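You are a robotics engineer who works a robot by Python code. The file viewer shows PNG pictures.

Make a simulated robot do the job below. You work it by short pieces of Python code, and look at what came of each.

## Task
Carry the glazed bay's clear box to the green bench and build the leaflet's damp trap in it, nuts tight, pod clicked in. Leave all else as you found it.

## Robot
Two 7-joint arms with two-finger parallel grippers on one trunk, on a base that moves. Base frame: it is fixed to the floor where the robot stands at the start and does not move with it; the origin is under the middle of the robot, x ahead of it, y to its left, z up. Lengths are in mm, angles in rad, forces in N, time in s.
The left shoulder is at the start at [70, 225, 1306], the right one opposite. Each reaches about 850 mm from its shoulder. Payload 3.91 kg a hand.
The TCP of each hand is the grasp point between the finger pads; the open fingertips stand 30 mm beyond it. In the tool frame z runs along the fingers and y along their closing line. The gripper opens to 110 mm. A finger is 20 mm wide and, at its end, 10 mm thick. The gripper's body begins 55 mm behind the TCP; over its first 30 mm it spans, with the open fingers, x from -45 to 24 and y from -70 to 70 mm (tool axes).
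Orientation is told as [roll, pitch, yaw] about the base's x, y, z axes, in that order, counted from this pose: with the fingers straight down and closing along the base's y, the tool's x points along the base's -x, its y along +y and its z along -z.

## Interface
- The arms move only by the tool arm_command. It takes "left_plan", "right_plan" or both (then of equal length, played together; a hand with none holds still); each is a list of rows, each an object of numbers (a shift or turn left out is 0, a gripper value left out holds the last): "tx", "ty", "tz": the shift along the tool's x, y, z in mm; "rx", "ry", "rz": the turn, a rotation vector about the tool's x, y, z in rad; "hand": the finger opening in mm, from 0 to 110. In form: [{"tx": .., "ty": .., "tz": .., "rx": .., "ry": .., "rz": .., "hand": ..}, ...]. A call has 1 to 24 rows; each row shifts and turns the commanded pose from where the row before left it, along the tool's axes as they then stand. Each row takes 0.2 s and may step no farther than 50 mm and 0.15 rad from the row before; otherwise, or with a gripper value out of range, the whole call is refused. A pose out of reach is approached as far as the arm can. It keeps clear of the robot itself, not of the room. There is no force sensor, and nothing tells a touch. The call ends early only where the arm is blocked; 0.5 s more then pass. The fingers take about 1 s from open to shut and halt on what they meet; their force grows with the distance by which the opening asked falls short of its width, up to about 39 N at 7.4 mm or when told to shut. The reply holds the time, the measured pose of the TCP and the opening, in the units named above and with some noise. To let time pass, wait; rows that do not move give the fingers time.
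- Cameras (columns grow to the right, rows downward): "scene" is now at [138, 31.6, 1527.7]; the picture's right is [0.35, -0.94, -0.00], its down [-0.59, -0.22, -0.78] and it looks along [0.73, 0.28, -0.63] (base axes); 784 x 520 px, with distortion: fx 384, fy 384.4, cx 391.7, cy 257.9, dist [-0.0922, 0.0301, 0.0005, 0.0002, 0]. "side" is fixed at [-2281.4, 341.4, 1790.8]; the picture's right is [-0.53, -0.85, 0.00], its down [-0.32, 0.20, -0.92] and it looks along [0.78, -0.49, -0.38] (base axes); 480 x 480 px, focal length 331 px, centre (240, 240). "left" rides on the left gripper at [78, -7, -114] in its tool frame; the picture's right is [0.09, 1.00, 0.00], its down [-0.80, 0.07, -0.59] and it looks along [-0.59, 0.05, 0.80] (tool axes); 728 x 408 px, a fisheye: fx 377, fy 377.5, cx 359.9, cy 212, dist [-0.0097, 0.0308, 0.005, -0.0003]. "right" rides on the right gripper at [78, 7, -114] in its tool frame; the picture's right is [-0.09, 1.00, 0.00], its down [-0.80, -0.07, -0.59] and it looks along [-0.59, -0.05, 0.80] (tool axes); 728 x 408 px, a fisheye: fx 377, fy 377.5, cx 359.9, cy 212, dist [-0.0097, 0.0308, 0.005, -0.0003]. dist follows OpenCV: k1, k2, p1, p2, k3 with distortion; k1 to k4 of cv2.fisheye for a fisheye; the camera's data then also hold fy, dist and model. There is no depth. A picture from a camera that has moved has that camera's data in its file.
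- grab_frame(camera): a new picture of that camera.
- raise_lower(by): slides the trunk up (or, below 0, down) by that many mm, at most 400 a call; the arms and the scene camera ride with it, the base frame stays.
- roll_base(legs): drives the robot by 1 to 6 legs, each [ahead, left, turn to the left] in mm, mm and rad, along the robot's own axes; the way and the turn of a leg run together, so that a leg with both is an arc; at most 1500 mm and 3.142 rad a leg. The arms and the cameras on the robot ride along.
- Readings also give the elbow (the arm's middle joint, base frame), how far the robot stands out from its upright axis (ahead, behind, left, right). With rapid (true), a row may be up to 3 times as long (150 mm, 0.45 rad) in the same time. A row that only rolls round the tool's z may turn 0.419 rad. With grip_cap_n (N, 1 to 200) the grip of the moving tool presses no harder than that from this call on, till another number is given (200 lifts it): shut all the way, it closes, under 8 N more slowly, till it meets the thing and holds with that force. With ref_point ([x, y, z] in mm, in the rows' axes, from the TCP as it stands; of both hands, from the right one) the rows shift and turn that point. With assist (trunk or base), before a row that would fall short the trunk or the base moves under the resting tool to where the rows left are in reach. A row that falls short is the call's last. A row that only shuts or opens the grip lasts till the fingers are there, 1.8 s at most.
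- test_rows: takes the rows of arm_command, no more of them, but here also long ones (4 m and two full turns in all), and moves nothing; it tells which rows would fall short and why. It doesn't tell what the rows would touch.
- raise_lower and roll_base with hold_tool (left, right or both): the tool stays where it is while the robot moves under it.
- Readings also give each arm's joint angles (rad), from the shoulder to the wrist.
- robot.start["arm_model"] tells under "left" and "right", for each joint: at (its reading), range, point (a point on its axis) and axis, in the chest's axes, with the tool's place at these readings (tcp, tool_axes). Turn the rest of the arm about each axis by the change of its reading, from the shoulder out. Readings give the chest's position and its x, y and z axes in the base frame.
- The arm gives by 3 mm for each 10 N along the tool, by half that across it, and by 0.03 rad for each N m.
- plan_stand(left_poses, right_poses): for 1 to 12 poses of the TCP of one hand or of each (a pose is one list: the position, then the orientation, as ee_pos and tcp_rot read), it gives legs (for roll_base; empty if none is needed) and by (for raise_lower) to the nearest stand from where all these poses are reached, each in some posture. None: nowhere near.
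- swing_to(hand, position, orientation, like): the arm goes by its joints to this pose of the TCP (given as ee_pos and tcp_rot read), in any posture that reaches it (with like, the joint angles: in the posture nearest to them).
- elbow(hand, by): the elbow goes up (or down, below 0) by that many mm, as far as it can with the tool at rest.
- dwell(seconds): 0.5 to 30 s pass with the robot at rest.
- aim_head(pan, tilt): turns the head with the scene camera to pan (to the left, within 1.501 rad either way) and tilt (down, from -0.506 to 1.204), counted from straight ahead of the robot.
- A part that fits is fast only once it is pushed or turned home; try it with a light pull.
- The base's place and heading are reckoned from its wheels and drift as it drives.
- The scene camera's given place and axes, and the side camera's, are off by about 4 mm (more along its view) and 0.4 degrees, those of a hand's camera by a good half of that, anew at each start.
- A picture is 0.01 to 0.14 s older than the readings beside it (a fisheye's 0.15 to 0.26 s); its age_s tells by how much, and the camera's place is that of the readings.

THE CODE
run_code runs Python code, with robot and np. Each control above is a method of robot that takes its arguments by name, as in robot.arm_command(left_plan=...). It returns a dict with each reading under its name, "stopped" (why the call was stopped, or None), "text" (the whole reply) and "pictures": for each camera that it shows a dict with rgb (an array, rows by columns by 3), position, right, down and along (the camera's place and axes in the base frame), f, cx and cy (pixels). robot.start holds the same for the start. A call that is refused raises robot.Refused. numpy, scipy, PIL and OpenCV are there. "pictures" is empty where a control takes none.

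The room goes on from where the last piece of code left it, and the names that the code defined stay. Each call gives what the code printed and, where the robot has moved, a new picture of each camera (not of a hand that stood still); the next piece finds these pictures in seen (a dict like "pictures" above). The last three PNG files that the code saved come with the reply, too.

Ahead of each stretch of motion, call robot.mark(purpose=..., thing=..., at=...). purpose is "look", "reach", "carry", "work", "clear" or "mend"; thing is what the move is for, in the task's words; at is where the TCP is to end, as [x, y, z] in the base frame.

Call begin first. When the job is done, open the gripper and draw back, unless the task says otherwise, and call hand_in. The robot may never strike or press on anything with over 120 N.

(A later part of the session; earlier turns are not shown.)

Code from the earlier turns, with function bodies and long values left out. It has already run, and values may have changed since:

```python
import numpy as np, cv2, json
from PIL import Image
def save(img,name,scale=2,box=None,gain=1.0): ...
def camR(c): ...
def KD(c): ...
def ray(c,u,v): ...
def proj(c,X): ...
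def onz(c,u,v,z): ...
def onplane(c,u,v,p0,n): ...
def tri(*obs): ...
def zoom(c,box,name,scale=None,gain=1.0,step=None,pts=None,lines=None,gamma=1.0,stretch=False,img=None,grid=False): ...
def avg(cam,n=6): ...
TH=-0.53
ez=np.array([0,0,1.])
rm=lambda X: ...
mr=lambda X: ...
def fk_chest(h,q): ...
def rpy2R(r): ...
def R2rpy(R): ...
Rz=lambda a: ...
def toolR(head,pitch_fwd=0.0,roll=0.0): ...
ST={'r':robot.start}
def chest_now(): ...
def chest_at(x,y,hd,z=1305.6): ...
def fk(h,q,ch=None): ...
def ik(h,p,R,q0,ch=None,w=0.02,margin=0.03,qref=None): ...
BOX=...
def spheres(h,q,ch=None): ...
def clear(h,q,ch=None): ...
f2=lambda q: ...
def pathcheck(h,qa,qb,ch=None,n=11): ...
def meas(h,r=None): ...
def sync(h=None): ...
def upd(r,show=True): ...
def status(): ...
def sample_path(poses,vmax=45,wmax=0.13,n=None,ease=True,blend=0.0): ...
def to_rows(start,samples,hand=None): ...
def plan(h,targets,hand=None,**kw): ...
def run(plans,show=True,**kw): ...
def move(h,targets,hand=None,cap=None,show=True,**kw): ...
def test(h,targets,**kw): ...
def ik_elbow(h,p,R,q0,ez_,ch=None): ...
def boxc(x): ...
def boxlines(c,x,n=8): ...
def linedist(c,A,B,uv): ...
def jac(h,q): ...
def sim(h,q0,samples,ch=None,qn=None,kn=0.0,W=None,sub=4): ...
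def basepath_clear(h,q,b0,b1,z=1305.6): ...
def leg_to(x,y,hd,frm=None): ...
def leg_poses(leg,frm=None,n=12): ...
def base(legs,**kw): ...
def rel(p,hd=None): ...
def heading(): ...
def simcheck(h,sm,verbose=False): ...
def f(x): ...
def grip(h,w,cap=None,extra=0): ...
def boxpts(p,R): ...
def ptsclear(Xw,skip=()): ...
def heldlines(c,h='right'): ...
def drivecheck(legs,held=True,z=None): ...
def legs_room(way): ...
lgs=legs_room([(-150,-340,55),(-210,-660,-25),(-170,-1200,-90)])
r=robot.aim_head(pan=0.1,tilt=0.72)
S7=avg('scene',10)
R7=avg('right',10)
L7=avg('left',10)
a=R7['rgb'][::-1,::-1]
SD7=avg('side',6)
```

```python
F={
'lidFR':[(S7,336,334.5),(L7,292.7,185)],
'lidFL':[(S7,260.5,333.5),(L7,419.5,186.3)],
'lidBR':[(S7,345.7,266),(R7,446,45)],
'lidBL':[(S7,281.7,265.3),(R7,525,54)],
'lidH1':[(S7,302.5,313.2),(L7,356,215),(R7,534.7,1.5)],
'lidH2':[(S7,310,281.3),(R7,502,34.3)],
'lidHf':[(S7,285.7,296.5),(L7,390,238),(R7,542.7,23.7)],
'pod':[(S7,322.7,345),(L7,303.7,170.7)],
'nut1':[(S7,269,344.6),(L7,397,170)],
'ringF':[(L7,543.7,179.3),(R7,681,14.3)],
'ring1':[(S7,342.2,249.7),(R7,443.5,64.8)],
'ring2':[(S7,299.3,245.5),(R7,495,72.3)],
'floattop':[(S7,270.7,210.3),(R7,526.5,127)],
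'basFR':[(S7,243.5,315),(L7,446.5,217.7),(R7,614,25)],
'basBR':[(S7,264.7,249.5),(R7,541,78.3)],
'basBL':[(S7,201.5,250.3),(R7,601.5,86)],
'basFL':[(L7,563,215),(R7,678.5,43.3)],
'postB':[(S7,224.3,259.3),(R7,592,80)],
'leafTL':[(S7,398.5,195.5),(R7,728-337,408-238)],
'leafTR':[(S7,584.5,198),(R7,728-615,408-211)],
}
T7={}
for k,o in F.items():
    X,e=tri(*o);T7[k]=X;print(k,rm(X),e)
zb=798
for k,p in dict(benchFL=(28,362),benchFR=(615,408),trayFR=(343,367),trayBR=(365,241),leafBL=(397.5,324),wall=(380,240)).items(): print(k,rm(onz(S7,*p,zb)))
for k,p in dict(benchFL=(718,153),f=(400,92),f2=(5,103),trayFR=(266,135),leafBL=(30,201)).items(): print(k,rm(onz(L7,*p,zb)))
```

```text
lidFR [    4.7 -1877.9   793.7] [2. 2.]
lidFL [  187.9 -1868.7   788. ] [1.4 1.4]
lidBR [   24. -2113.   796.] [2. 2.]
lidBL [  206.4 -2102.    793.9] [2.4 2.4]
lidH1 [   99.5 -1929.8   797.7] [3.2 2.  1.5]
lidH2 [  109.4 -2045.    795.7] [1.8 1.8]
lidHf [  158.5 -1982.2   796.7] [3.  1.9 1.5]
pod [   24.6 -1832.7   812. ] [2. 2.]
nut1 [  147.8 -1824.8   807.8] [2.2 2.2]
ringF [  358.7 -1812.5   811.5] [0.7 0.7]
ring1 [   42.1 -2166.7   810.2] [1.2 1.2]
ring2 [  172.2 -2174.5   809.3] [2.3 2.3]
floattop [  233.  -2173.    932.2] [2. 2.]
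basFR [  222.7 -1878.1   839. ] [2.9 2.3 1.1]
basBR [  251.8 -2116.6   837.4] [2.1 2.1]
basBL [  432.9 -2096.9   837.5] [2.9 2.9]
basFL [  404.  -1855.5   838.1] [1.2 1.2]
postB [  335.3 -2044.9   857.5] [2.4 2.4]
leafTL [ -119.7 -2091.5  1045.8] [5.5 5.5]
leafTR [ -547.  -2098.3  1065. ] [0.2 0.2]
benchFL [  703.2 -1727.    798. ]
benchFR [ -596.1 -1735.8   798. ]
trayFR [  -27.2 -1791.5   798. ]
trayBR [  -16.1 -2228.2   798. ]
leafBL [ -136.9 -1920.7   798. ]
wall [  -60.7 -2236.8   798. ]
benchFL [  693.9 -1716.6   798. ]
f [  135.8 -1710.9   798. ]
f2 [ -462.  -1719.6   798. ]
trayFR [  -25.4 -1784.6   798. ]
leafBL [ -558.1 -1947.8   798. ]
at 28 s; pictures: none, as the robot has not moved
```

```python
zb=789
for k,p in dict(benchFL=(28,362),benchFR=(615,408),trayFR=(343,367),leafBL=(397.5,324)).items(): print(k,rm(onz(S7,*p,zb)))
for k,p in dict(benchFL=(718,153),f=(400,92),f2=(5,103),trayFR=(266,135),leafBR=(30,201),nut2=(469,170.3)).items(): print(k,rm(onz(L7,*p,zb if k!='nut2' else 808)))
print('ring3',rm(onz(S7,255.3,245,810)))
BOX['bench']=([-600,-2300,0],[723,-1720,789]);BOX['leaf']=([-560,-2200,950],[-115,-2035,1060]);BOX['leaf2']=([-560,-2200,789],[-125,-1975,950])
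BC=np.array([-175,-1822,789.])
def RT(hd_deg,lean_deg=0,roll=0): return toolR(np.radians(hd_deg)+TH,np.radians(lean_deg),roll)
qL=np.array(ST['r']['left_joint angles']);qR=np.array(ST['r']['right_joint angles'])
place=(mr([BC[0]-62,BC[1]+83,789+96]),RT(0,49))
keysL=dict(float_=([233,-2173,935],-90),ring1=([42,-2167,822],-110),ring2=([172,-2174,822],-100),ring3=([285,-2170,822],-90),postR=([-233,-1822,885],-90),postRhi=([-233,-1822,1000],-90),postL=([-117,-1822,885],-90),nutR=([-233,-1822,935],-90),ringF=([359,-1812,822],-90),nut1=([148,-1825,822],-90))
for (u,v,hd,z) in[(120,-1435,-115,1200),(120,-1435,-115,1130),(60,-1435,-110,1200),(20,-1435,-105,1200),(20,-1435,-105,1130),(20,-1435,-115,1170)]:
    b=mr([u,v,0]);ch=chest_at(b[0],b[1],np.radians(hd)+TH,z);print((u,v,hd,z))
    p0,R0_,_=fk('right',qR,ch);q=sim('right',qR,sample_path([(p0,R0_),place]),ch,sub=2)[-1];print('  place',f2(q),round(np.linalg.norm(fk('right',q,ch)[0]-place[0]),1),rm(fk('right',q,ch)[2][3]))
    for k,(p,h_) in keysL.items():
        o=[]
        for lean in(0,15):
            q,e,er=ik('left',mr(p),RT(h_,lean),qL,ch);o.append((round(e),round(er,2),f2(q[3:])))
        print('  ',k,o)
```

```text
benchFL [  714.  -1731.8   789. ]
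benchFR [ -601.3 -1740.8   789. ]
trayFR [  -25.4 -1797.1   789. ]
leafBL [ -136.4 -1927.9   789. ]
benchFL [  708.3 -1721.7   789. ]
f [  137.1 -1715.9   789. ]
f2 [ -474.8 -1724.8   789. ]
trayFR [  -28.  -1791.3   789. ]
leafBR [ -573.2 -1958.3   789. ]
nut2 [  243.5 -1812.    808. ]
ring3 [  303.8 -2168.4   810. ]
(120, -1435, -115, 1200)
  place [1.87, 0.92, -2.43, 1.67, -0.59, 0.93, 0.47] 0.0 [ -401.3 -1478.7  1243.3]
   float_ [(0, np.float64(0.0), [0.84, -1.1, 0.72, 2.38]), (0, np.float64(0.0), [1.22, -1.02, 0.22, 2.49])]
   ring1 [(10, np.float64(0.06), [0.28, -0.94, 0.83, 2.29]), (0, np.float64(0.0), [0.79, -0.76, 0.37, 2.46])]
   ring2 [(0, np.float64(0.0), [0.57, -0.9, 0.76, 2.36]), (0, np.float64(0.0), [1.04, -0.78, 0.22, 2.44])]
   ring3 [(0, np.float64(0.0), [0.77, -0.87, 0.66, 2.41]), (0, np.float64(0.0), [1.15, -0.78, 0.17, 2.45])]
   postR [(8, np.float64(0.08), [0.65, -1.44, -0.06, 2.97]), (21, np.float64(0.11), [0.73, -1.44, -0.57, 2.97])]
   postRhi [(17, np.float64(0.18), [0.73, -1.44, 0.49, 2.97]), (30, np.float64(0.26), [0.8, -1.44, 0.19, 2.97])]
   postL [(30, np.float64(0.23), [1.21, -1.44, 0.03, 2.97]), (40, np.float64(0.3), [1.51, -1.44, -0.6, 2.97])]
   nutR [(14, np.float64(0.13), [0.68, -1.44, 0.2, 2.97]), (30, np.float64(0.19), [0.75, -1.44, -0.2, 2.97])]
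   ringF [(0, np.float64(0.0), [2.29, -1.31, -0.37, 2.4]), (0, np.float64(0.0), [2.43, -0.99, -0.66, 2.14])]
   nut1 [(10, np.float64(0.09), [2.12, -1.44, -0.4, 2.97]), (12, np.float64(0.11), [2.25, -1.44, -0.83, 2.97])]
(120, -1435, -115, 1130)
  place [2.02, 1.0, -2.35, 1.75, -0.79, 0.98, 0.46] 0.0 [ -403.5 -1450.6  1192.9]
   float_ [(0, np.float64(0.0), [0.79, -1.27, 0.79, 2.25]), (0, np.float64(0.0), [1.22, -1.15, 0.29, 2.45])]
   ring1 [(6, np.float64(0.04), [0.33, -1.08, 0.88, 2.21]), (0, np.float64(0.0), [0.91, -0.87, 0.38, 2.44])]
   ring2 [(0, np.float64(0.0), [0.72, -1.01, 0.76, 2.33]), (0, np.float64(0.0), [1.14, -0.9, 0.24, 2.43])]
   ring3 [(0, np.float64(0.0), [0.87, -1.02, 0.66, 2.34]), (0, np.float64(0.0), [1.24, -0.92, 0.19, 2.42])]
   postR [(16, np.float64(0.15), [0.7, -1.44, 0.3, 2.97]), (31, np.float64(0.21), [0.76, -1.44, -0.06, 2.97])]
   postRhi [(19, np.float64(0.2), [0.77, -1.44, 0.74, 2.97]), (28, np.float64(0.28), [0.84, -1.44, 0.49, 2.97])]
   postL [(34, np.float64(0.28), [1.14, -1.44, 0.46, 2.97]), (47, np.float64(0.38), [1.34, -1.44, 0.07, 2.97])]
   nutR [(18, np.float64(0.18), [0.73, -1.44, 0.51, 2.97]), (30, np.float64(0.26), [0.8, -1.44, 0.22, 2.97])]
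   ringF [(0, np.float64(0.0), [2.43, -1.44, -0.15, 2.54]), (16, np.float64(0.06), [2.48, -1.44, -0.43, 2.34])]
   nut1 [(19, np.float64(0.17), [2.23, -1.44, -0.14, 2.97]), (23, np.float64(0.21), [2.41, -1.44, -0.56, 2.97])]
(60, -1435, -110, 1200)
  place [1.86, 1.07, -2.38, 1.87, -0.6, 0.76, 0.55] 0.0 [ -468.1 -1483.   1231.7]
   float_ [(0, np.float64(0.0), [0.69, -1.13, 0.78, 2.23]), (0, np.float64(0.0), [1.16, -0.98, 0.28, 2.4])]
   ring1 [(9, np.float64(0.06), [0.28, -0.94, 0.83, 2.21]), (0, np.float64(0.0), [0.82, -0.74, 0.37, 2.39])]
   ring2 [(0, np.float64(0.0), [0.36, -0.97, 0.84, 2.19]), (0, np.float64(0.0), [1.0, -0.75, 0.27, 2.36])]
   ring3 [(0, np.float64(0.0), [0.57, -0.9, 0.76, 2.27]), (0, np.float64(0.0), [1.05, -0.75, 0.25, 2.36])]
   postR [(17, np.float64(0.1), [0.75, -1.44, 0.12, 2.97]), (34, np.float64(0.15), [0.87, -1.44, -0.33, 2.97])]
   postRhi [(21, np.float64(0.18), [0.85, -1.44, 0.61, 2.97]), (35, np.float64(0.28), [0.92, -1.44, 0.35, 2.97])]
   postL [(28, np.float64(0.23), [1.43, -1.44, -0.03, 2.97]), (36, np.float64(0.3), [1.69, -1.44, -0.57, 2.97])]
   nutR [(20, np.float64(0.15), [0.8, -1.44, 0.35, 2.97]), (37, np.float64(0.23), [0.87, -1.44, 0.04, 2.97])]
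   ringF [(0, np.float64(0.0), [2.2, -1.33, -0.33, 2.2]), (0, np.float64(0.0), [2.34, -1.0, -0.54, 1.95])]
   nut1 [(1, np.float64(0.01), [2.16, -1.44, -0.37, 2.97]), (4, np.float64(0.04), [2.28, -1.44, -0.77, 2.97])]
(20, -1435, -105, 1200)
  place [1.85, 1.2, -2.36, 2.0, -0.61, 0.63, 0.59] 0.0 [ -510.9 -1492.6  1220.8]
   float_ [(2, np.float64(0.01), [0.35, -1.24, 0.9, 2.01]), (0, np.float64(0.0), [1.06, -0.94, 0.35, 2.34])]
   ring1 [(12, np.float64(0.07), [0.28, -0.92, 0.82, 2.17]), (0, np.float64(0.0), [0.77, -0.7, 0.43, 2.36])]
   ring2 [(5, np.float64(0.03), [0.27, -0.96, 0.85, 2.12]), (0, np.float64(0.0), [0.9, -0.72, 0.34, 2.32])]
   ring3 [(3, np.float64(0.02), [0.25, -0.95, 0.89, 2.12]), (0, np.float64(0.0), [0.92, -0.71, 0.34, 2.32])]
   postR [(18, np.float64(0.11), [0.89, -1.44, 0.11, 2.97]), (32, np.float64(0.19), [1.09, -1.44, -0.39, 2.97])]
   postRhi [(21, np.float64(0.18), [0.94, -1.44, 0.62, 2.97]), (35, np.float64(0.28), [1.02, -1.44, 0.37, 2.97])]
   postL [(25, np.float64(0.21), [1.52, -1.44, -0.04, 2.97]), (33, np.float64(0.28), [1.75, -1.44, -0.53, 2.97])]
   nutR [(21, np.float64(0.15), [0.89, -1.44, 0.37, 2.97]), (37, np.float64(0.24), [1.0, -1.44, 0.04, 2.97])]
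   ringF [(0, np.float64(0.0), [2.11, -1.31, -0.28, 2.1]), (0, np.float64(0.0), [2.25, -1.02, -0.48, 1.87])]
   nut1 [(0, np.float64(0.0), [2.18, -1.08, -0.2, 2.97]), (0, np.float64(0.0), [2.29, -1.24, -0.65, 2.97])]
(20, -1435, -105, 1130)
  place [1.98, 1.3, -2.24, 2.1, -0.81, 0.69, 0.66] 0.0 [ -513.6 -1460.5  1156.6]
   float_ [(4, np.float64(0.03), [0.39, -1.38, 0.9, 1.92]), (0, np.float64(0.0), [1.06, -1.06, 0.43, 2.3])]
   ring1 [(8, np.float64(0.05), [0.33, -1.06, 0.88, 2.09]), (0, np.float64(0.0), [0.89, -0.81, 0.44, 2.33])]
   ring2 [(2, np.float64(0.02), [0.33, -1.13, 0.89, 2.02]), (0, np.float64(0.0), [1.01, -0.84, 0.36, 2.3])]
   ring3 [(1, np.float64(0.01), [0.31, -1.14, 0.9, 1.99]), (0, np.float64(0.0), [1.03, -0.85, 0.35, 2.28])]
   postR [(22, np.float64(0.16), [0.91, -1.44, 0.45, 2.97]), (37, np.float64(0.26), [0.98, -1.44, 0.18, 2.97])]
   postRhi [(18, np.float64(0.17), [0.97, -1.44, 0.84, 2.97]), (31, np.float64(0.27), [1.05, -1.44, 0.62, 2.97])]
   postL [(30, np.float64(0.26), [1.51, -1.44, 0.29, 2.97]), (41, np.float64(0.36), [1.73, -1.44, -0.12, 2.97])]
   nutR [(21, np.float64(0.18), [0.95, -1.44, 0.63, 2.97]), (35, np.float64(0.28), [1.02, -1.44, 0.39, 2.97])]
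   ringF [(0, np.float64(0.0), [2.22, -1.44, -0.1, 2.21]), (0, np.float64(0.0), [2.37, -1.4, -0.37, 2.02])]
   nut1 [(2, np.float64(0.02), [2.27, -1.44, -0.11, 2.97]), (7, np.float64(0.06), [2.42, -1.44, -0.47, 2.97])]
(20, -1435, -115, 1170)
  place [1.88, 0.92, -2.3, 1.93, -0.54, 0.73, 0.71] 0.0 [ -500.6 -1480.   1215.9]
   float_ [(0, np.float64(0.0), [0.82, -1.23, 0.69, 2.11]), (0, np.float64(0.0), [1.24, -1.07, 0.24, 2.28])]
   ring1 [(0, np.float64(0.0), [0.65, -0.94, 0.76, 2.24]), (0, np.float64(0.0), [1.1, -0.8, 0.25, 2.32])]
   ring2 [(0, np.float64(0.0), [0.79, -0.93, 0.68, 2.22]), (0, np.float64(0.0), [1.18, -0.79, 0.22, 2.29])]
   ring3 [(0, np.float64(0.0), [0.74, -0.97, 0.68, 2.16]), (0, np.float64(0.0), [1.16, -0.8, 0.23, 2.26])]
   postR [(31, np.float64(0.24), [1.08, -1.44, 0.25, 2.97]), (44, np.float64(0.33), [1.36, -1.44, -0.29, 2.97])]
   postRhi [(31, np.float64(0.26), [0.99, -1.44, 0.93, 2.97]), (44, np.float64(0.36), [1.01, -1.44, 0.79, 2.97])]
   postL [(35, np.float64(0.31), [1.72, -1.44, 0.04, 2.97]), (42, np.float64(0.38), [1.99, -1.44, -0.5, 2.97])]
   nutR [(33, np.float64(0.26), [1.03, -1.44, 0.57, 2.97]), (47, np.float64(0.37), [1.14, -1.44, 0.28, 2.97])]
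   ringF [(0, np.float64(0.0), [2.2, -1.44, -0.26, 2.02]), (0, np.float64(0.0), [2.34, -1.12, -0.4, 1.78])]
   nut1 [(0, np.float64(0.0), [2.34, -1.24, -0.23, 2.97]), (1, np.float64(0.01), [2.46, -1.44, -0.68, 2.97])]
at 28 s; pictures: none, as the robot has not moved
```

```python
keysL=dict(float_=([233,-2173,935],-100,20),ring1=([42,-2167,822],-115,20),ring2=([172,-2174,822],-100,20),ring3=([304,-2168,822],-90,20),ringF=([359,-1812,822],-140,0),
 bpost=([322,-1930,840],-180,0),bplace=([-117,-1822,900],-270,0),bhi=([-117,-1822,1000],-270,0),postR=([-233,-1822,885],-180,20),postRhi=([-233,-1822,1020],-180,20),postLhi=([-117,-1822,1020],-180,20),lid=([105,-1987,825],-180,0),lidhi=([-175,-1822,1020],-270,0),nutR=([-233,-1822,935],-200,0),nutL=([-117,-1822,935],-200,0),nut1=([148,-1825,822],-200,0))
def ikL(p,hd,lean,ch,q0=None):
    best=None
    for q7 in(2.2,0.8,-0.6,-2):
        q=np.array(qL if q0 is None else q0);q[6]=q7;q[:4]=[2.0,0.5,-2.1,1.4]
        q,e,er=ik('left',mr(p),RT(hd,lean),q,ch,w=0.005)
        if best is None or e+er*100<best[1]+best[2]*100:best=(q,e,er)
        if e<0.5:break
    return best
for (u,v,hd,z) in[(40,-1435,-113,1306),(40,-1435,-113,1250),(0,-1435,-113,1250),(-30,-1435,-110,1250),(0,-1435,-118,1306)]:
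    b=mr([u,v,0]);ch=chest_at(b[0],b[1],np.radians(hd)+TH,z);print((u,v,hd,z))
    p0,R0_,_=fk('right',qR,ch);q=sim('right',qR,sample_path([(p0,R0_),place]),ch,sub=2)[-1];print('  place',f2(q),round(np.linalg.norm(fk('right',q,ch)[0]-place[0]),1),rm(fk('right',q,ch)[2][3]))
    for k,(p,h_,lean) in keysL.items():
        q,e,er=ikL(p,h_,lean,ch);print('  ',k,round(e),round(er,2),f2(q),clear('left',q,ch) if k.endswith('hi') else '')
```

```text
(40, -1435, -113, 1306)
  place [1.6, 0.77, -2.47, 1.65, -0.24, 0.71, 0.61] 0.0 [ -465.4 -1542.2  1297.5]
   float_ 0 0.0 [1.66, 0.95, -2.19, 1.19, -0.77, 0.06, 2.13] 
   ring1 0 0.0 [1.32, 0.4, -2.14, 0.72, -0.61, 0.14, 2.1] 
   ring2 0 0.0 [1.33, 0.67, -2.13, 0.88, -0.59, 0.07, 2.21] 
   ring3 0 0.0 [1.32, 0.89, -2.16, 0.9, -0.54, 0.11, 2.22] 
   ringF 0 0.0 [1.52, 1.72, -2.4, 1.96, -0.73, -0.29, 1.21] 
   bpost 0 0.0 [1.76, 1.34, -2.54, 1.72, -0.8, -0.06, 0.73] 
   bplace 0 0.0 [1.82, -0.03, -2.38, 1.67, -0.74, 0.18, 0.5] 
   bhi 0 0.0 [2.01, 0.1, -2.2, 1.81, -0.91, 0.3, 0.5] (111, 'leaf', 24)
   postR 0 0.0 [1.52, 0.04, -2.11, 1.44, -0.69, -0.06, 1.81] 
   postRhi 0 0.0 [1.77, 0.14, -1.92, 1.64, -0.9, 0.05, 1.93] (136, 'leaf', 22)
   postLhi 0 0.0 [1.82, 0.5, -1.98, 2.03, -0.89, -0.04, 1.9] (137, 'leaf', 22)
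   lid 0 0.0 [1.6, 0.62, -2.44, 1.47, -0.73, 0.1, 1.28] 
   lidhi 0 0.0 [2.05, -0.07, -2.2, 1.62, -0.89, 0.44, 0.53] (120, 'leaf', 24)
   nutR 0 0.0 [1.69, -0.24, -2.15, 1.2, -1.03, 0.32, 1.55] 
   nutL 0 0.0 [1.73, 0.13, -2.12, 1.69, -1.03, 0.1, 1.59] 
   nut1 0 0.0 [1.62, 0.84, -2.54, 2.01, -0.68, -0.31, 1.05] 
(40, -1435, -113, 1250)
  place [1.73, 0.87, -2.42, 1.78, -0.39, 0.72, 0.61] 0.0 [ -476.7 -1513.9  1268.2]
   float_ 0 0.0 [1.8, 1.0, -2.18, 1.26, -0.89, 0.07, 2.12] 
   ring1 0 0.0 [1.46, 0.5, -2.13, 0.92, -0.7, 0.09, 2.12] 
   ring2 0 0.0 [1.49, 0.76, -2.15, 1.05, -0.69, 0.04, 2.22] 
   ring3 0 0.0 [1.51, 0.99, -2.2, 1.07, -0.65, 0.07, 2.21] 
   ringF 0 0.0 [1.53, 1.89, -2.19, 2.09, -0.98, -0.3, 1.21] 
   bpost 0 0.0 [1.84, 1.51, -2.36, 1.82, -1.06, -0.11, 0.68] 
   bplace 0 0.0 [1.93, 0.05, -2.28, 1.76, -0.84, 0.24, 0.5] 
   bhi 0 0.0 [2.11, 0.15, -2.11, 1.85, -1.0, 0.39, 0.49] (111, 'leaf', 24)
   postR 0 0.0 [1.63, 0.09, -2.03, 1.54, -0.78, -0.03, 1.87] 
   postRhi 0 0.0 [1.86, 0.16, -1.85, 1.67, -0.98, 0.14, 1.97] (136, 'leaf', 22)
   postLhi 0 0.0 [1.92, 0.53, -1.89, 2.07, -0.98, 0.08, 1.96] (137, 'leaf', 22)
   lid 0 0.0 [1.74, 0.7, -2.4, 1.59, -0.85, 0.11, 1.28] 
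   lidhi 0 0.0 [2.15, -0.03, -2.13, 1.65, -0.95, 0.54, 0.52] (120, 'leaf', 24)
   nutR 0 0.0 [1.8, -0.2, -2.07, 1.28, -1.11, 0.37, 1.56] 
   nutL 0 0.0 [1.84, 0.18, -2.04, 1.77, -1.11, 0.18, 1.62] 
   nut1 0 0.0 [1.8, 0.93, -2.54, 2.15, -0.82, -0.27, 1.1] 
(0, -1435, -113, 1250)
  place [1.71, 0.83, -2.4, 1.85, -0.35, 0.62, 0.69] 0.0 [ -512.  -1526.7  1264.8]
   float_ 0 0.0 [1.81, 1.07, -2.21, 1.24, -0.88, 0.09, 2.04] 
   ring1 0 0.0 [1.48, 0.6, -2.14, 1.0, -0.68, 0.09, 2.08] 
   ring2 0 0.0 [1.5, 0.84, -2.17, 1.07, -0.66, 0.06, 2.17] 
   ring3 0 0.0 [1.5, 1.04, -2.21, 1.03, -0.62, 0.12, 2.15] 
   ringF 0 0.0 [1.49, 1.96, -2.14, 2.03, -0.96, -0.24, 1.08] 
   bpost 0 0.0 [1.78, 1.6, -2.27, 1.77, -1.09, -0.1, 0.55] 
   bplace 0 0.0 [1.94, 0.17, -2.28, 1.88, -0.86, 0.16, 0.47] 
   bhi 0 0.0 [2.11, 0.29, -2.11, 1.98, -1.03, 0.34, 0.47] (111, 'leaf', 24)
   postR 0 0.0 [1.64, 0.21, -2.05, 1.69, -0.77, -0.08, 1.86] 
   postRhi 0 0.0 [1.88, 0.29, -1.85, 1.82, -0.98, 0.11, 1.98] (136, 'leaf', 22)
   postLhi 0 0.0 [1.96, 0.67, -1.93, 2.18, -0.98, 0.07, 1.92] (137, 'leaf', 22)
   lid 0 0.0 [1.77, 0.8, -2.45, 1.63, -0.83, 0.1, 1.21] 
   lidhi 0 0.0 [2.14, 0.11, -2.09, 1.79, -1.01, 0.46, 0.5] (120, 'leaf', 24)
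   nutR 0 0.0 [1.81, -0.06, -2.04, 1.47, -1.11, 0.28, 1.59] 
   nutL 0 0.0 [1.85, 0.3, -2.06, 1.9, -1.11, 0.13, 1.62] 
   nut1 0 0.0 [1.8, 1.14, -2.54, 2.17, -0.87, -0.31, 0.92] 
(-30, -1435, -110, 1250)
  place [1.7, 0.87, -2.39, 1.92, -0.33, 0.53, 0.72] 0.0 [ -541.4 -1542.6  1261.2]
   float_ 0 0.0 [1.79, 1.01, -2.2, 1.17, -0.87, 0.14, 1.99] 
   ring1 0 0.0 [1.47, 0.58, -2.15, 0.97, -0.67, 0.12, 2.04] 
   ring2 0 0.0 [1.48, 0.8, -2.17, 1.0, -0.66, 0.11, 2.12] 
   ring3 0 0.0 [1.46, 0.97, -2.19, 0.93, -0.62, 0.19, 2.1] 
   ringF 0 0.0 [1.52, 1.92, -2.14, 1.96, -0.98, -0.2, 1.01] 
   bpost 0 0.0 [1.82, 1.55, -2.32, 1.7, -1.07, -0.06, 0.48] 
   bplace 0 0.0 [1.94, 0.2, -2.29, 1.93, -0.86, 0.14, 0.43] 
   bhi 0 0.0 [2.12, 0.31, -2.11, 2.02, -1.04, 0.32, 0.43] (111, 'leaf', 24)
   postR 0 0.0 [1.65, 0.23, -2.06, 1.74, -0.76, -0.09, 1.82] 
   postRhi 0 0.0 [1.89, 0.31, -1.85, 1.87, -0.98, 0.11, 1.95] (136, 'leaf', 22)
   postLhi 0 0.0 [1.97, 0.7, -1.94, 2.21, -0.97, 0.08, 1.87] (137, 'leaf', 22)
   lid 0 0.0 [1.77, 0.79, -2.46, 1.61, -0.82, 0.12, 1.15] 
   lidhi 0 0.0 [2.15, 0.14, -2.08, 1.85, -1.01, 0.44, 0.47] (120, 'leaf', 24)
   nutR 0 0.0 [1.82, -0.04, -2.03, 1.54, -1.11, 0.26, 1.58] 
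   nutL 0 0.0 [1.86, 0.32, -2.07, 1.95, -1.1, 0.12, 1.58] 
   nut1 0 0.0 [1.81, 1.18, -2.54, 2.15, -0.88, -0.3, 0.82] 
(0, -1435, -118, 1306)
  place [1.57, 0.6, -2.43, 1.65, -0.21, 0.66, 0.7] 0.0 [ -490.4 -1544.8  1291.3]
   float_ 0 0.0 [1.73, 1.17, -2.26, 1.25, -0.75, 0.07, 2.04] 
   ring1 0 0.0 [1.36, 0.67, -2.16, 0.95, -0.56, 0.08, 2.1] 
   ring2 0 0.0 [1.36, 0.9, -2.18, 1.0, -0.53, 0.07, 2.19] 
   ring3 0 0.0 [1.31, 1.07, -2.2, 0.94, -0.46, 0.16, 2.2] 
   ringF 0 0.0 [1.37, 1.91, -2.31, 1.91, -0.66, -0.21, 1.07] 
   bpost 0 0.0 [1.64, 1.63, -2.36, 1.69, -0.86, -0.08, 0.53] 
   bplace 0 0.0 [1.84, 0.21, -2.4, 1.87, -0.76, 0.05, 0.48] 
   bhi 0 0.0 [2.02, 0.35, -2.22, 2.01, -0.97, 0.19, 0.5] (111, 'leaf', 24)
   postR 0 0.0 [1.55, 0.27, -2.15, 1.66, -0.66, -0.16, 1.82] 
   postRhi 0 0.0 [1.8, 0.38, -1.96, 1.87, -0.9, -0.02, 1.97] (136, 'leaf', 22)
   postLhi 0 0.0 [1.88, 0.76, -2.06, 2.21, -0.89, -0.09, 1.88] (137, 'leaf', 22)
   lid 0 0.0 [1.66, 0.85, -2.52, 1.58, -0.69, 0.05, 1.21] 
   lidhi 0 0.0 [2.04, 0.18, -2.18, 1.85, -0.96, 0.31, 0.54] (120, 'leaf', 24)
   nutR 0 0.0 [1.71, 0.02, -2.11, 1.49, -1.04, 0.18, 1.62] 
   nutL 0 0.0 [1.76, 0.37, -2.16, 1.9, -1.02, 0.0, 1.62] 
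   nut1 0 0.0 [1.6, 1.19, -2.54, 2.07, -0.69, -0.39, 0.83]
at 28 s; pictures: none, as the robot has not moved
```

```python
STAND=(0,-1432,-116)
b=mr([STAND[0],STAND[1],0]);hS=np.radians(STAND[2])+TH
hov=mr([BC[0]-62,BC[1]+83,985]);relp=Rz(-hS)@(hov-b);relR=Rz(-hS)@RT(0,49);print(relp)
pr=plan('right',[(rel(relp),Rz(heading())@relR)],vmax=40,wmax=0.12)
qs=simcheck('right',pr[1])
sl=spheres('left',ST['r']['left_joint angles'])
print([round(min(np.min(np.linalg.norm(boxpts(p,R)-s_[:3],axis=1))-s_[3] for s_ in sl)) for p,R in pr[1]])
print(robot.test_rows(right_plan=pr[0])['text'])
robot.mark(purpose='carry',thing='clear box',at=(hov-ez*100).tolist())
r=run({'right':pr})
lgs=legs_room([STAND]);print(lgs);drivecheck(lgs)
```

```text
[379.8 -78.4 985. ]
right sim end [1.79, 0.8, -2.33, 1.87, -0.42, 0.68, 0.73] miss 0.0 clear (196, 'bench', 24) elbow [-1275.4  -963.6  1340.8]
[286, 280, 269, 253, 231, 209, 189, 172, 158, 150, 148, 152, 157, 152, 142, 134]
every row is in reach
right err [ 0.8  0.6 -1.3] [-0.006, 0.003, -0.005]
["right joints allow a turn about the tool's z of: [2.443, -3.84]"]
t 32.2 stopped None base [-762.6, -939.3, -2.113] chest [-761.5, -945.4, 1310.7] head [0.098, 0.719]
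  left [-734.3, -1421.0, 1083.8] [-0.002, -0.196, -2.118] w 110.2 q [2.33, 1.18, -2.29, 2.3, -1.29, 0.02, 2.62] elbow [-424.4, -1345.3, 1391.1]
  right [-1025.0, -1223.7, 983.7] [-0.01, -0.853, -0.086] w 2.7 q [1.68, 0.86, -2.19, 1.88, -0.55, 0.63, 0.66] elbow [-1281.2, -951.6, 1322.1]
[[188.9155204563475, 234.5833297739183, -0.4415819323134227]]
[ -150.8 -1224.4] -94 (192, 'bench', 24) (272, 'bench', 26) (101, 'bench') 226
[ -120.4 -1254.8] -98 (188, 'bench', 24) (263, 'bench', 26) (100, 'bench') 195
[  -91.9 -1287. ] -102 (183, 'bench', 26) (261, 'bench', 26) (100, 'bench') 163
[  -65.6 -1321. ] -105 (175, 'bench', 26) (261, 'bench', 26) (100, 'bench') 129
[  -41.4 -1356.6] -109 (169, 'bench', 26) (261, 'bench', 26) (100, 'bench') 93
[  -19.5 -1393.7] -112 (166, 'bench', 26) (235, 'leaf', 23) (89, 'leaf2') 56
[    0. -1432.] -116 (166, 'bench', 26) (201, 'leaf', 23) (68, 'leaf2') 18
at 32 s; pictures: scene, right, side
```

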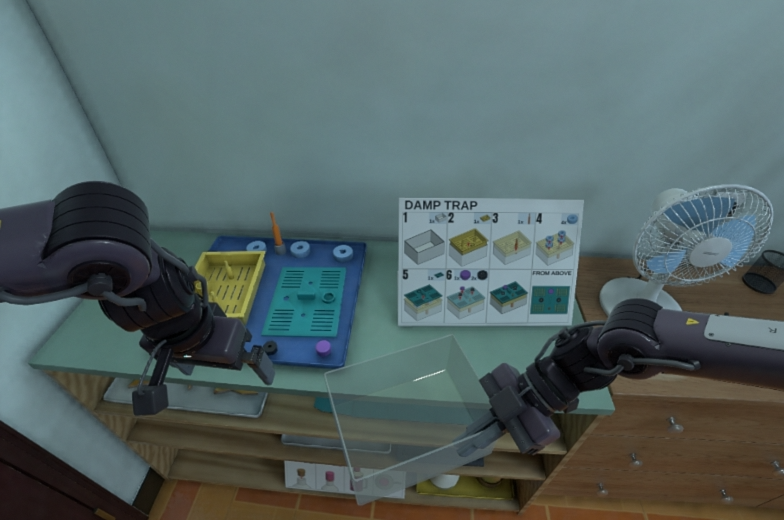

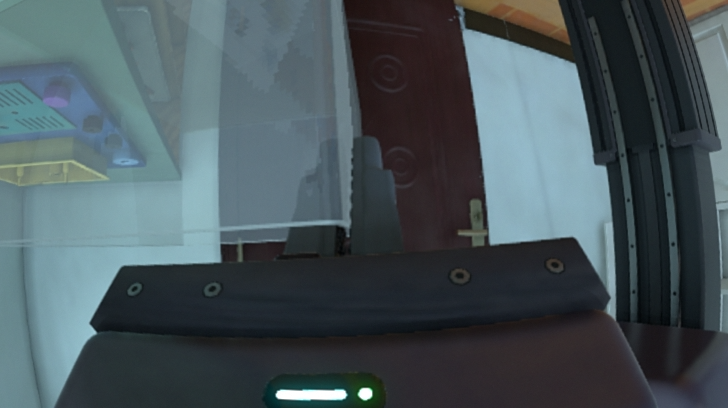

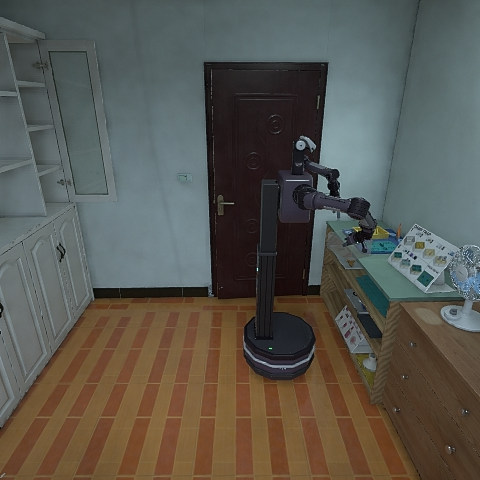

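```python
S8=avg('scene',10);print(ST['r']['stands out'])
print(rm(onz(SD7,244,343,150)),rm(onz(SD7,315,343,150)),'bench foot',rm(onz(SD7,370,403,0)),rm(onz(SD7,320,295,0)),'odo',rm([-762.6,-939.3,0]))
r=base(lgs)
```

```text
[502.0, 265.0, 572.0, 521.0]
[-165.5 -947.5  150. ] [ -181.2 -1473.2   150. ] bench foot [ -588.9 -1746.1     0. ] [  717.2 -1753.5     0. ] odo [ -183.1 -1196.      0. ]
['chest position: [-725.7, -1244.5, 1311.5]', 'chest axes: [[-0.8351, -0.5501, -0.0047], [0.5501, -0.8351, -0.0009], [-0.0034, -0.0033, 1.0]]', 'head pan, tilt: [0.098, 0.719]']
t 34.7 stopped None base [-722.7, -1242.5, -2.558] chest [-725.7, -1244.5, 1311.5] head [0.098, 0.719]
  left [-905.0, -1686.3, 1083.8] [-0.004, -0.192, -2.56] w 110.2 q [2.33, 1.18, -2.29, 2.3, -1.29, 0.03, 2.62] elbow [-592.7, -1749.4, 1390.6]
  right [-1084.3, -1382.4, 984.0] [0.001, -0.857, -0.539] w 2.7 q [1.68, 0.86, -2.19, 1.87, -0.55, 0.64, 0.66] elbow [-1199.5, -1024.2, 1321.8]
at 35 s; pictures: scene, right, left, side
```

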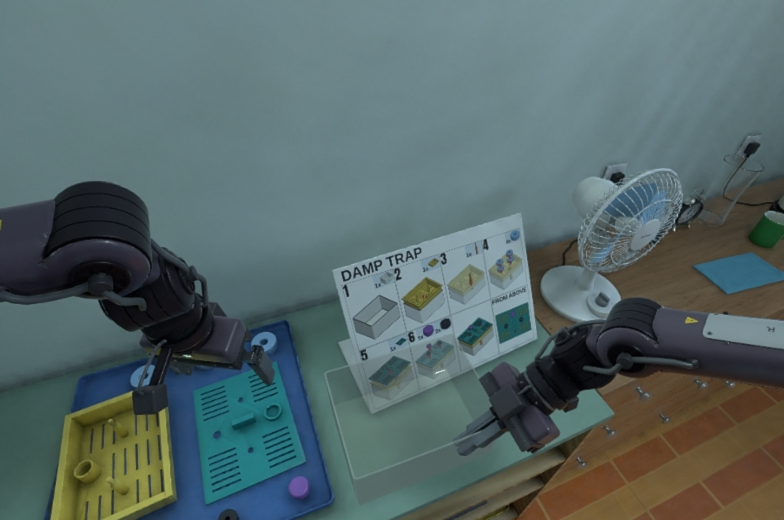

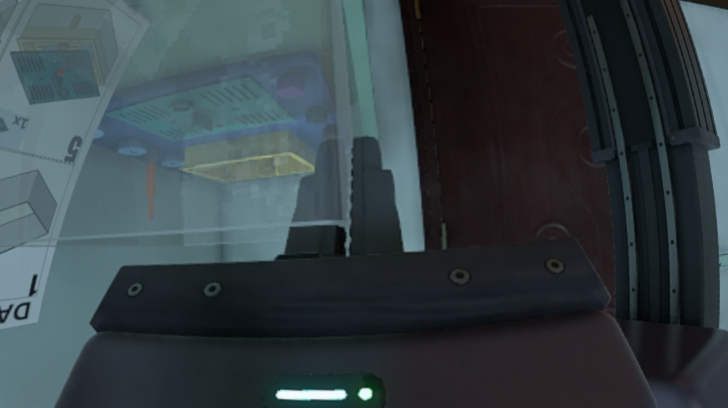

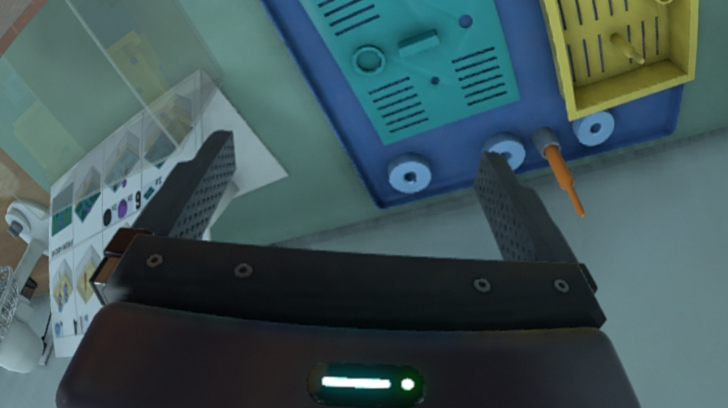

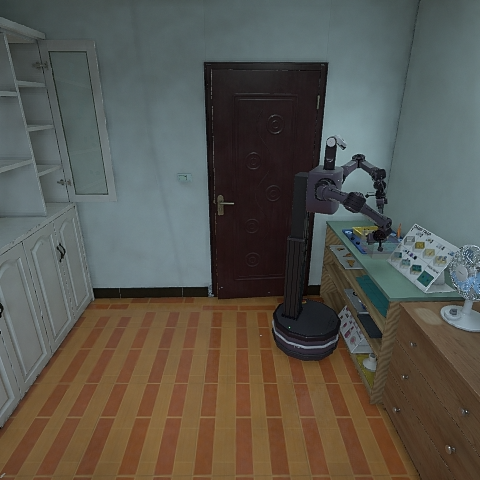

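```python
S9=avg('scene',10);L9=avg('left',10);R9=avg('right',6)
src=np.float32([[333,269],[521,213],[537.5,339],[372,414]]);dst=np.float32([[0,0],[1400,0],[1400,1000],[0,1000]])
w=cv2.warpPerspective(S9['rgb'],cv2.getPerspectiveTransform(src,dst),(1400,1000),flags=cv2.INTER_CUBIC)
Image.fromarray(np.clip(w*1.4,0,255).astype(np.uint8)).save('a.png')
r=robot.aim_head(pan=0.42,tilt=1.08);upd(r,False)
S10=avg('scene',10)
zoom(S10,(130,60,650,400),'b.png',stretch=True,scale=3,grid=True)
```

```text
b.png box (130, 60, 650, 400) scale 3
at 36 s; pictures: scene, side, a.png, b.png
```

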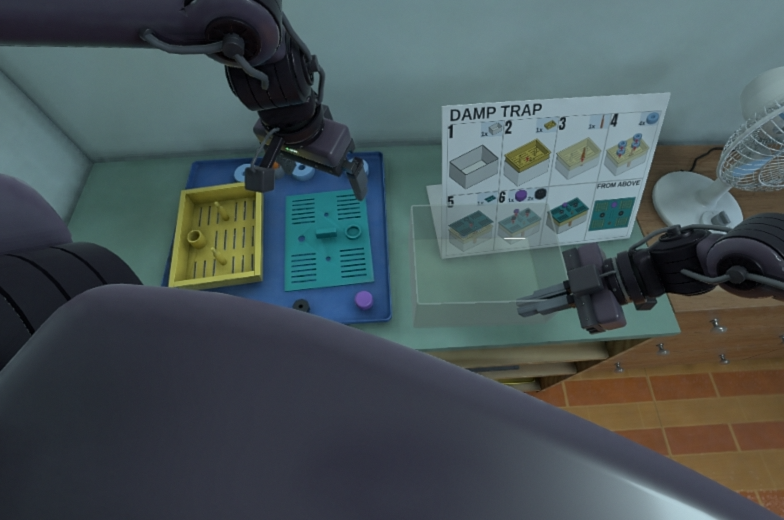

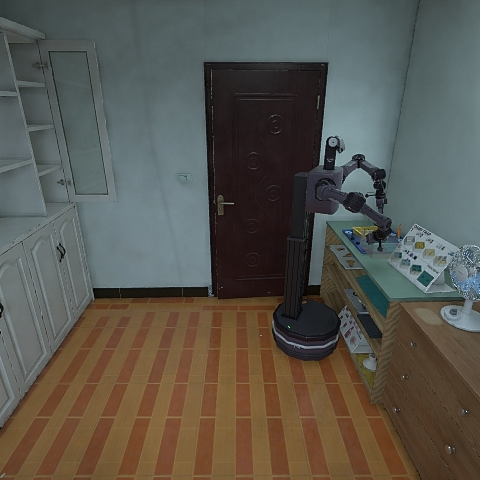

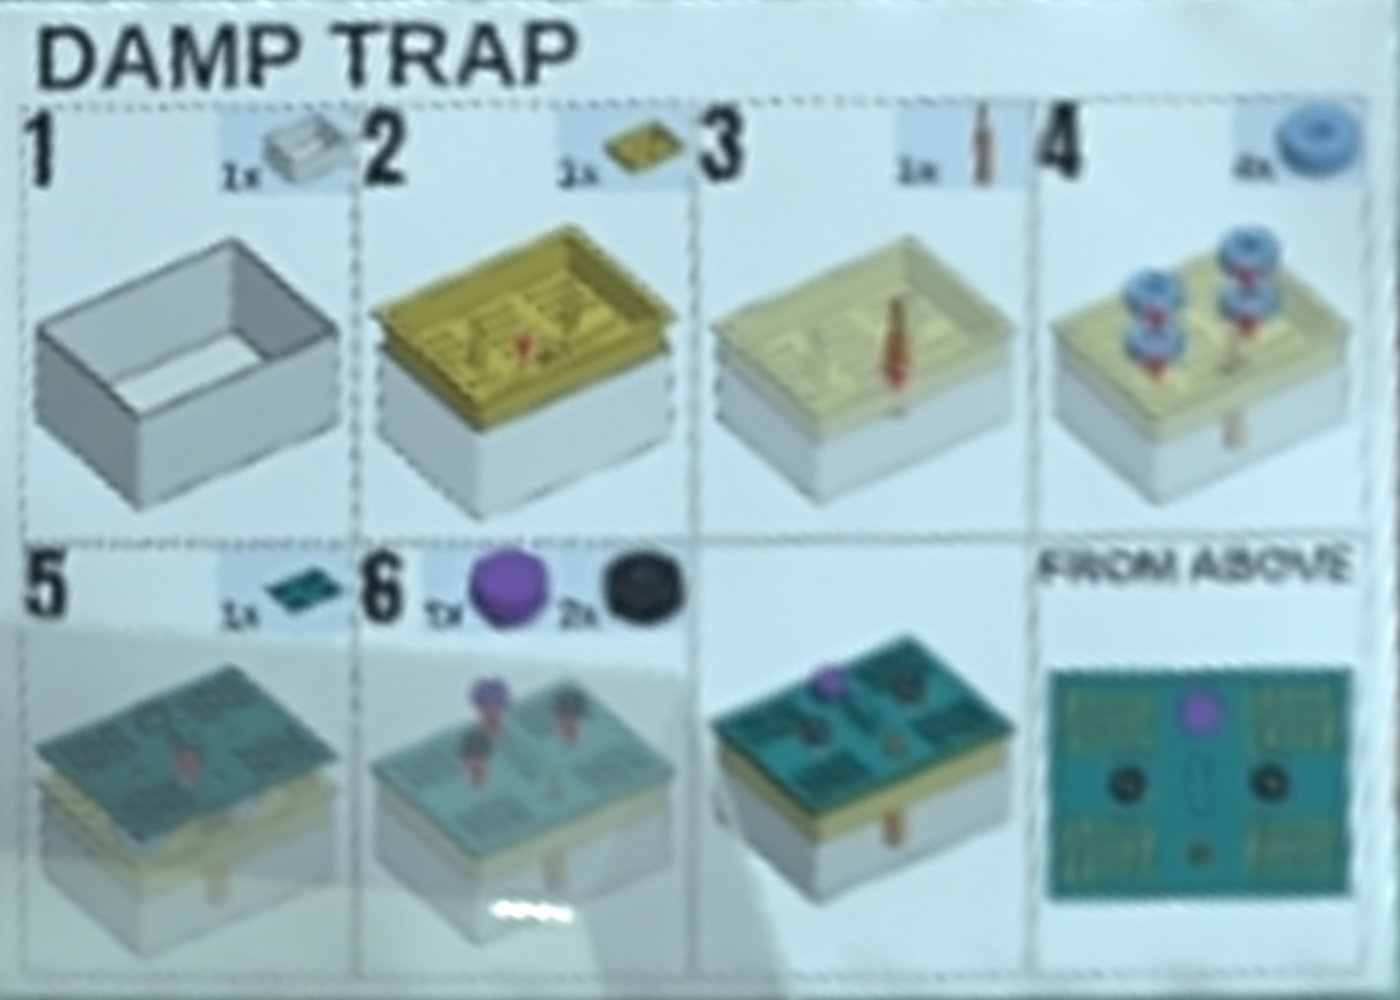

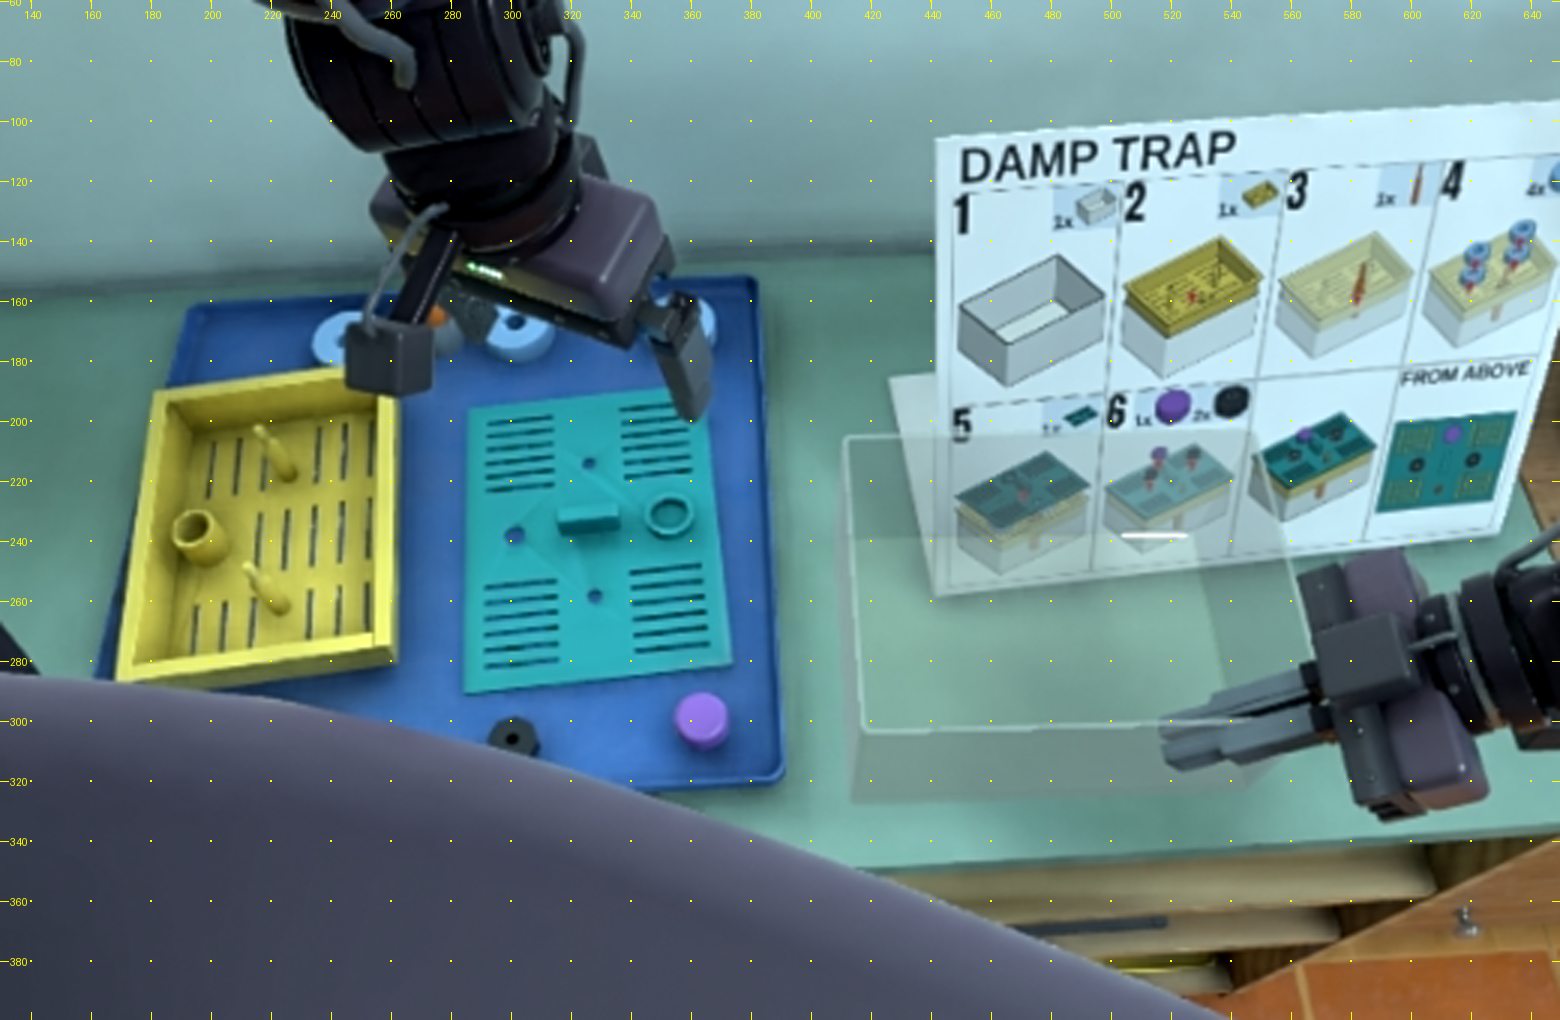

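```python
zoom(L9,(150,0,728,240),'a.png',stretch=True,scale=2,grid=True,step=20)
zoom(S10,(380,160,700,370),'b.png',stretch=True,scale=4,grid=True,lines=heldlines(S10),step=10)
print('leaf foot L',tri((S10,441.5,258.3),(L9,201,69)),rm(tri((S10,441.5,258.3),(L9,201,69))[0]))
print('stand corner',rm(tri((S10,426,185.7),(L9,289,176))[0]))
print('lid BR',rm(tri((S10,364,189),(L9,384,145))[0]),'lid BL',rm(tri((S10,285.7,196),(L9,520,98))[0]),'hole',rm(tri((S10,326,214),(L9,435,80.5))[0]))
```

```text
a.png box (150, 0, 728, 240) scale 2
b.png box (380, 160, 700, 370) scale 4
leaf foot L (array([-1088. , -1584.4,   795.6]), array([2.8, 2.8])) [ -137.8 -1917.    795.6]
stand corner [ -123.2 -2115.1   787.1]
lid BR [   22.1 -2108.1   791. ] lid BL [  193.2 -2063.7   832.5] hole [  107.3 -2033.2   801.5]
at 36 s; pictures: a.png, b.png
```

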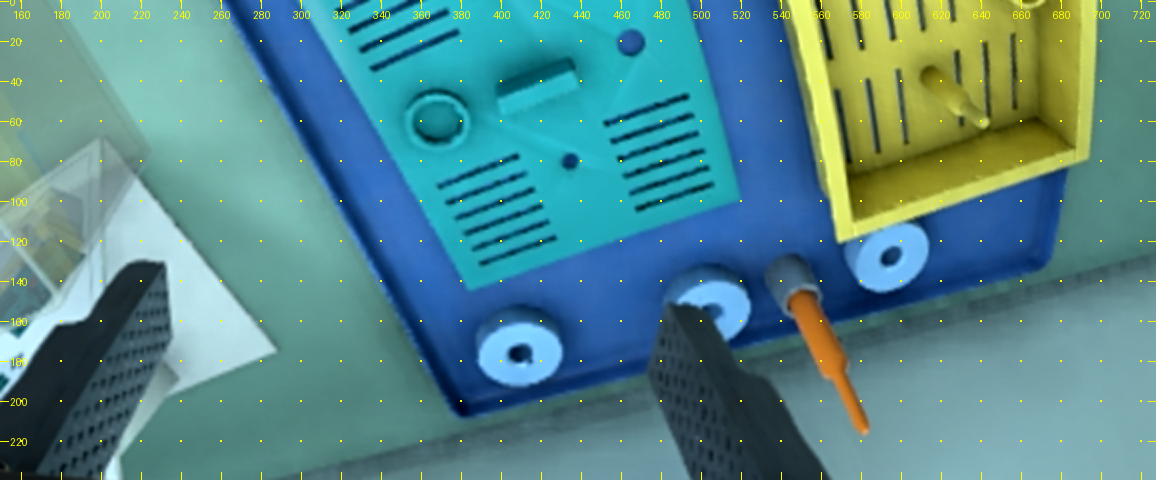

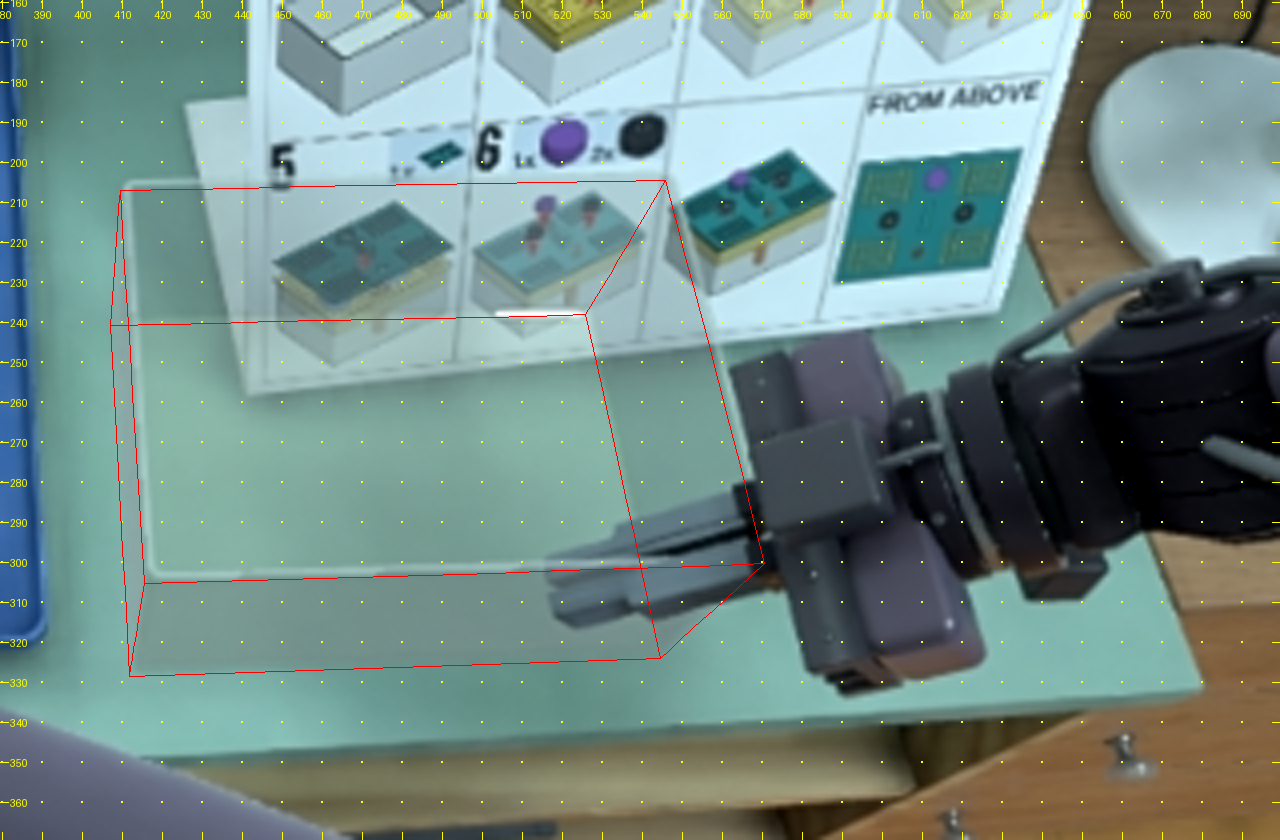

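```python
zoom(L9,(300,0,530,220),'a.png',stretch=True,scale=5,grid=True)
zoom(L9,(520,0,728,225),'b.png',stretch=True,scale=5,grid=True)
zoom(S10,(160,150,400,330),'c.png',stretch=True,scale=6,grid=True)
```

```text
a.png box (300, 0, 530, 220) scale 5
b.png box (520, 0, 728, 225) scale 5
c.png box (160, 150, 400, 330) scale 6
at 36 s; pictures: a.png, b.png, c.png
```

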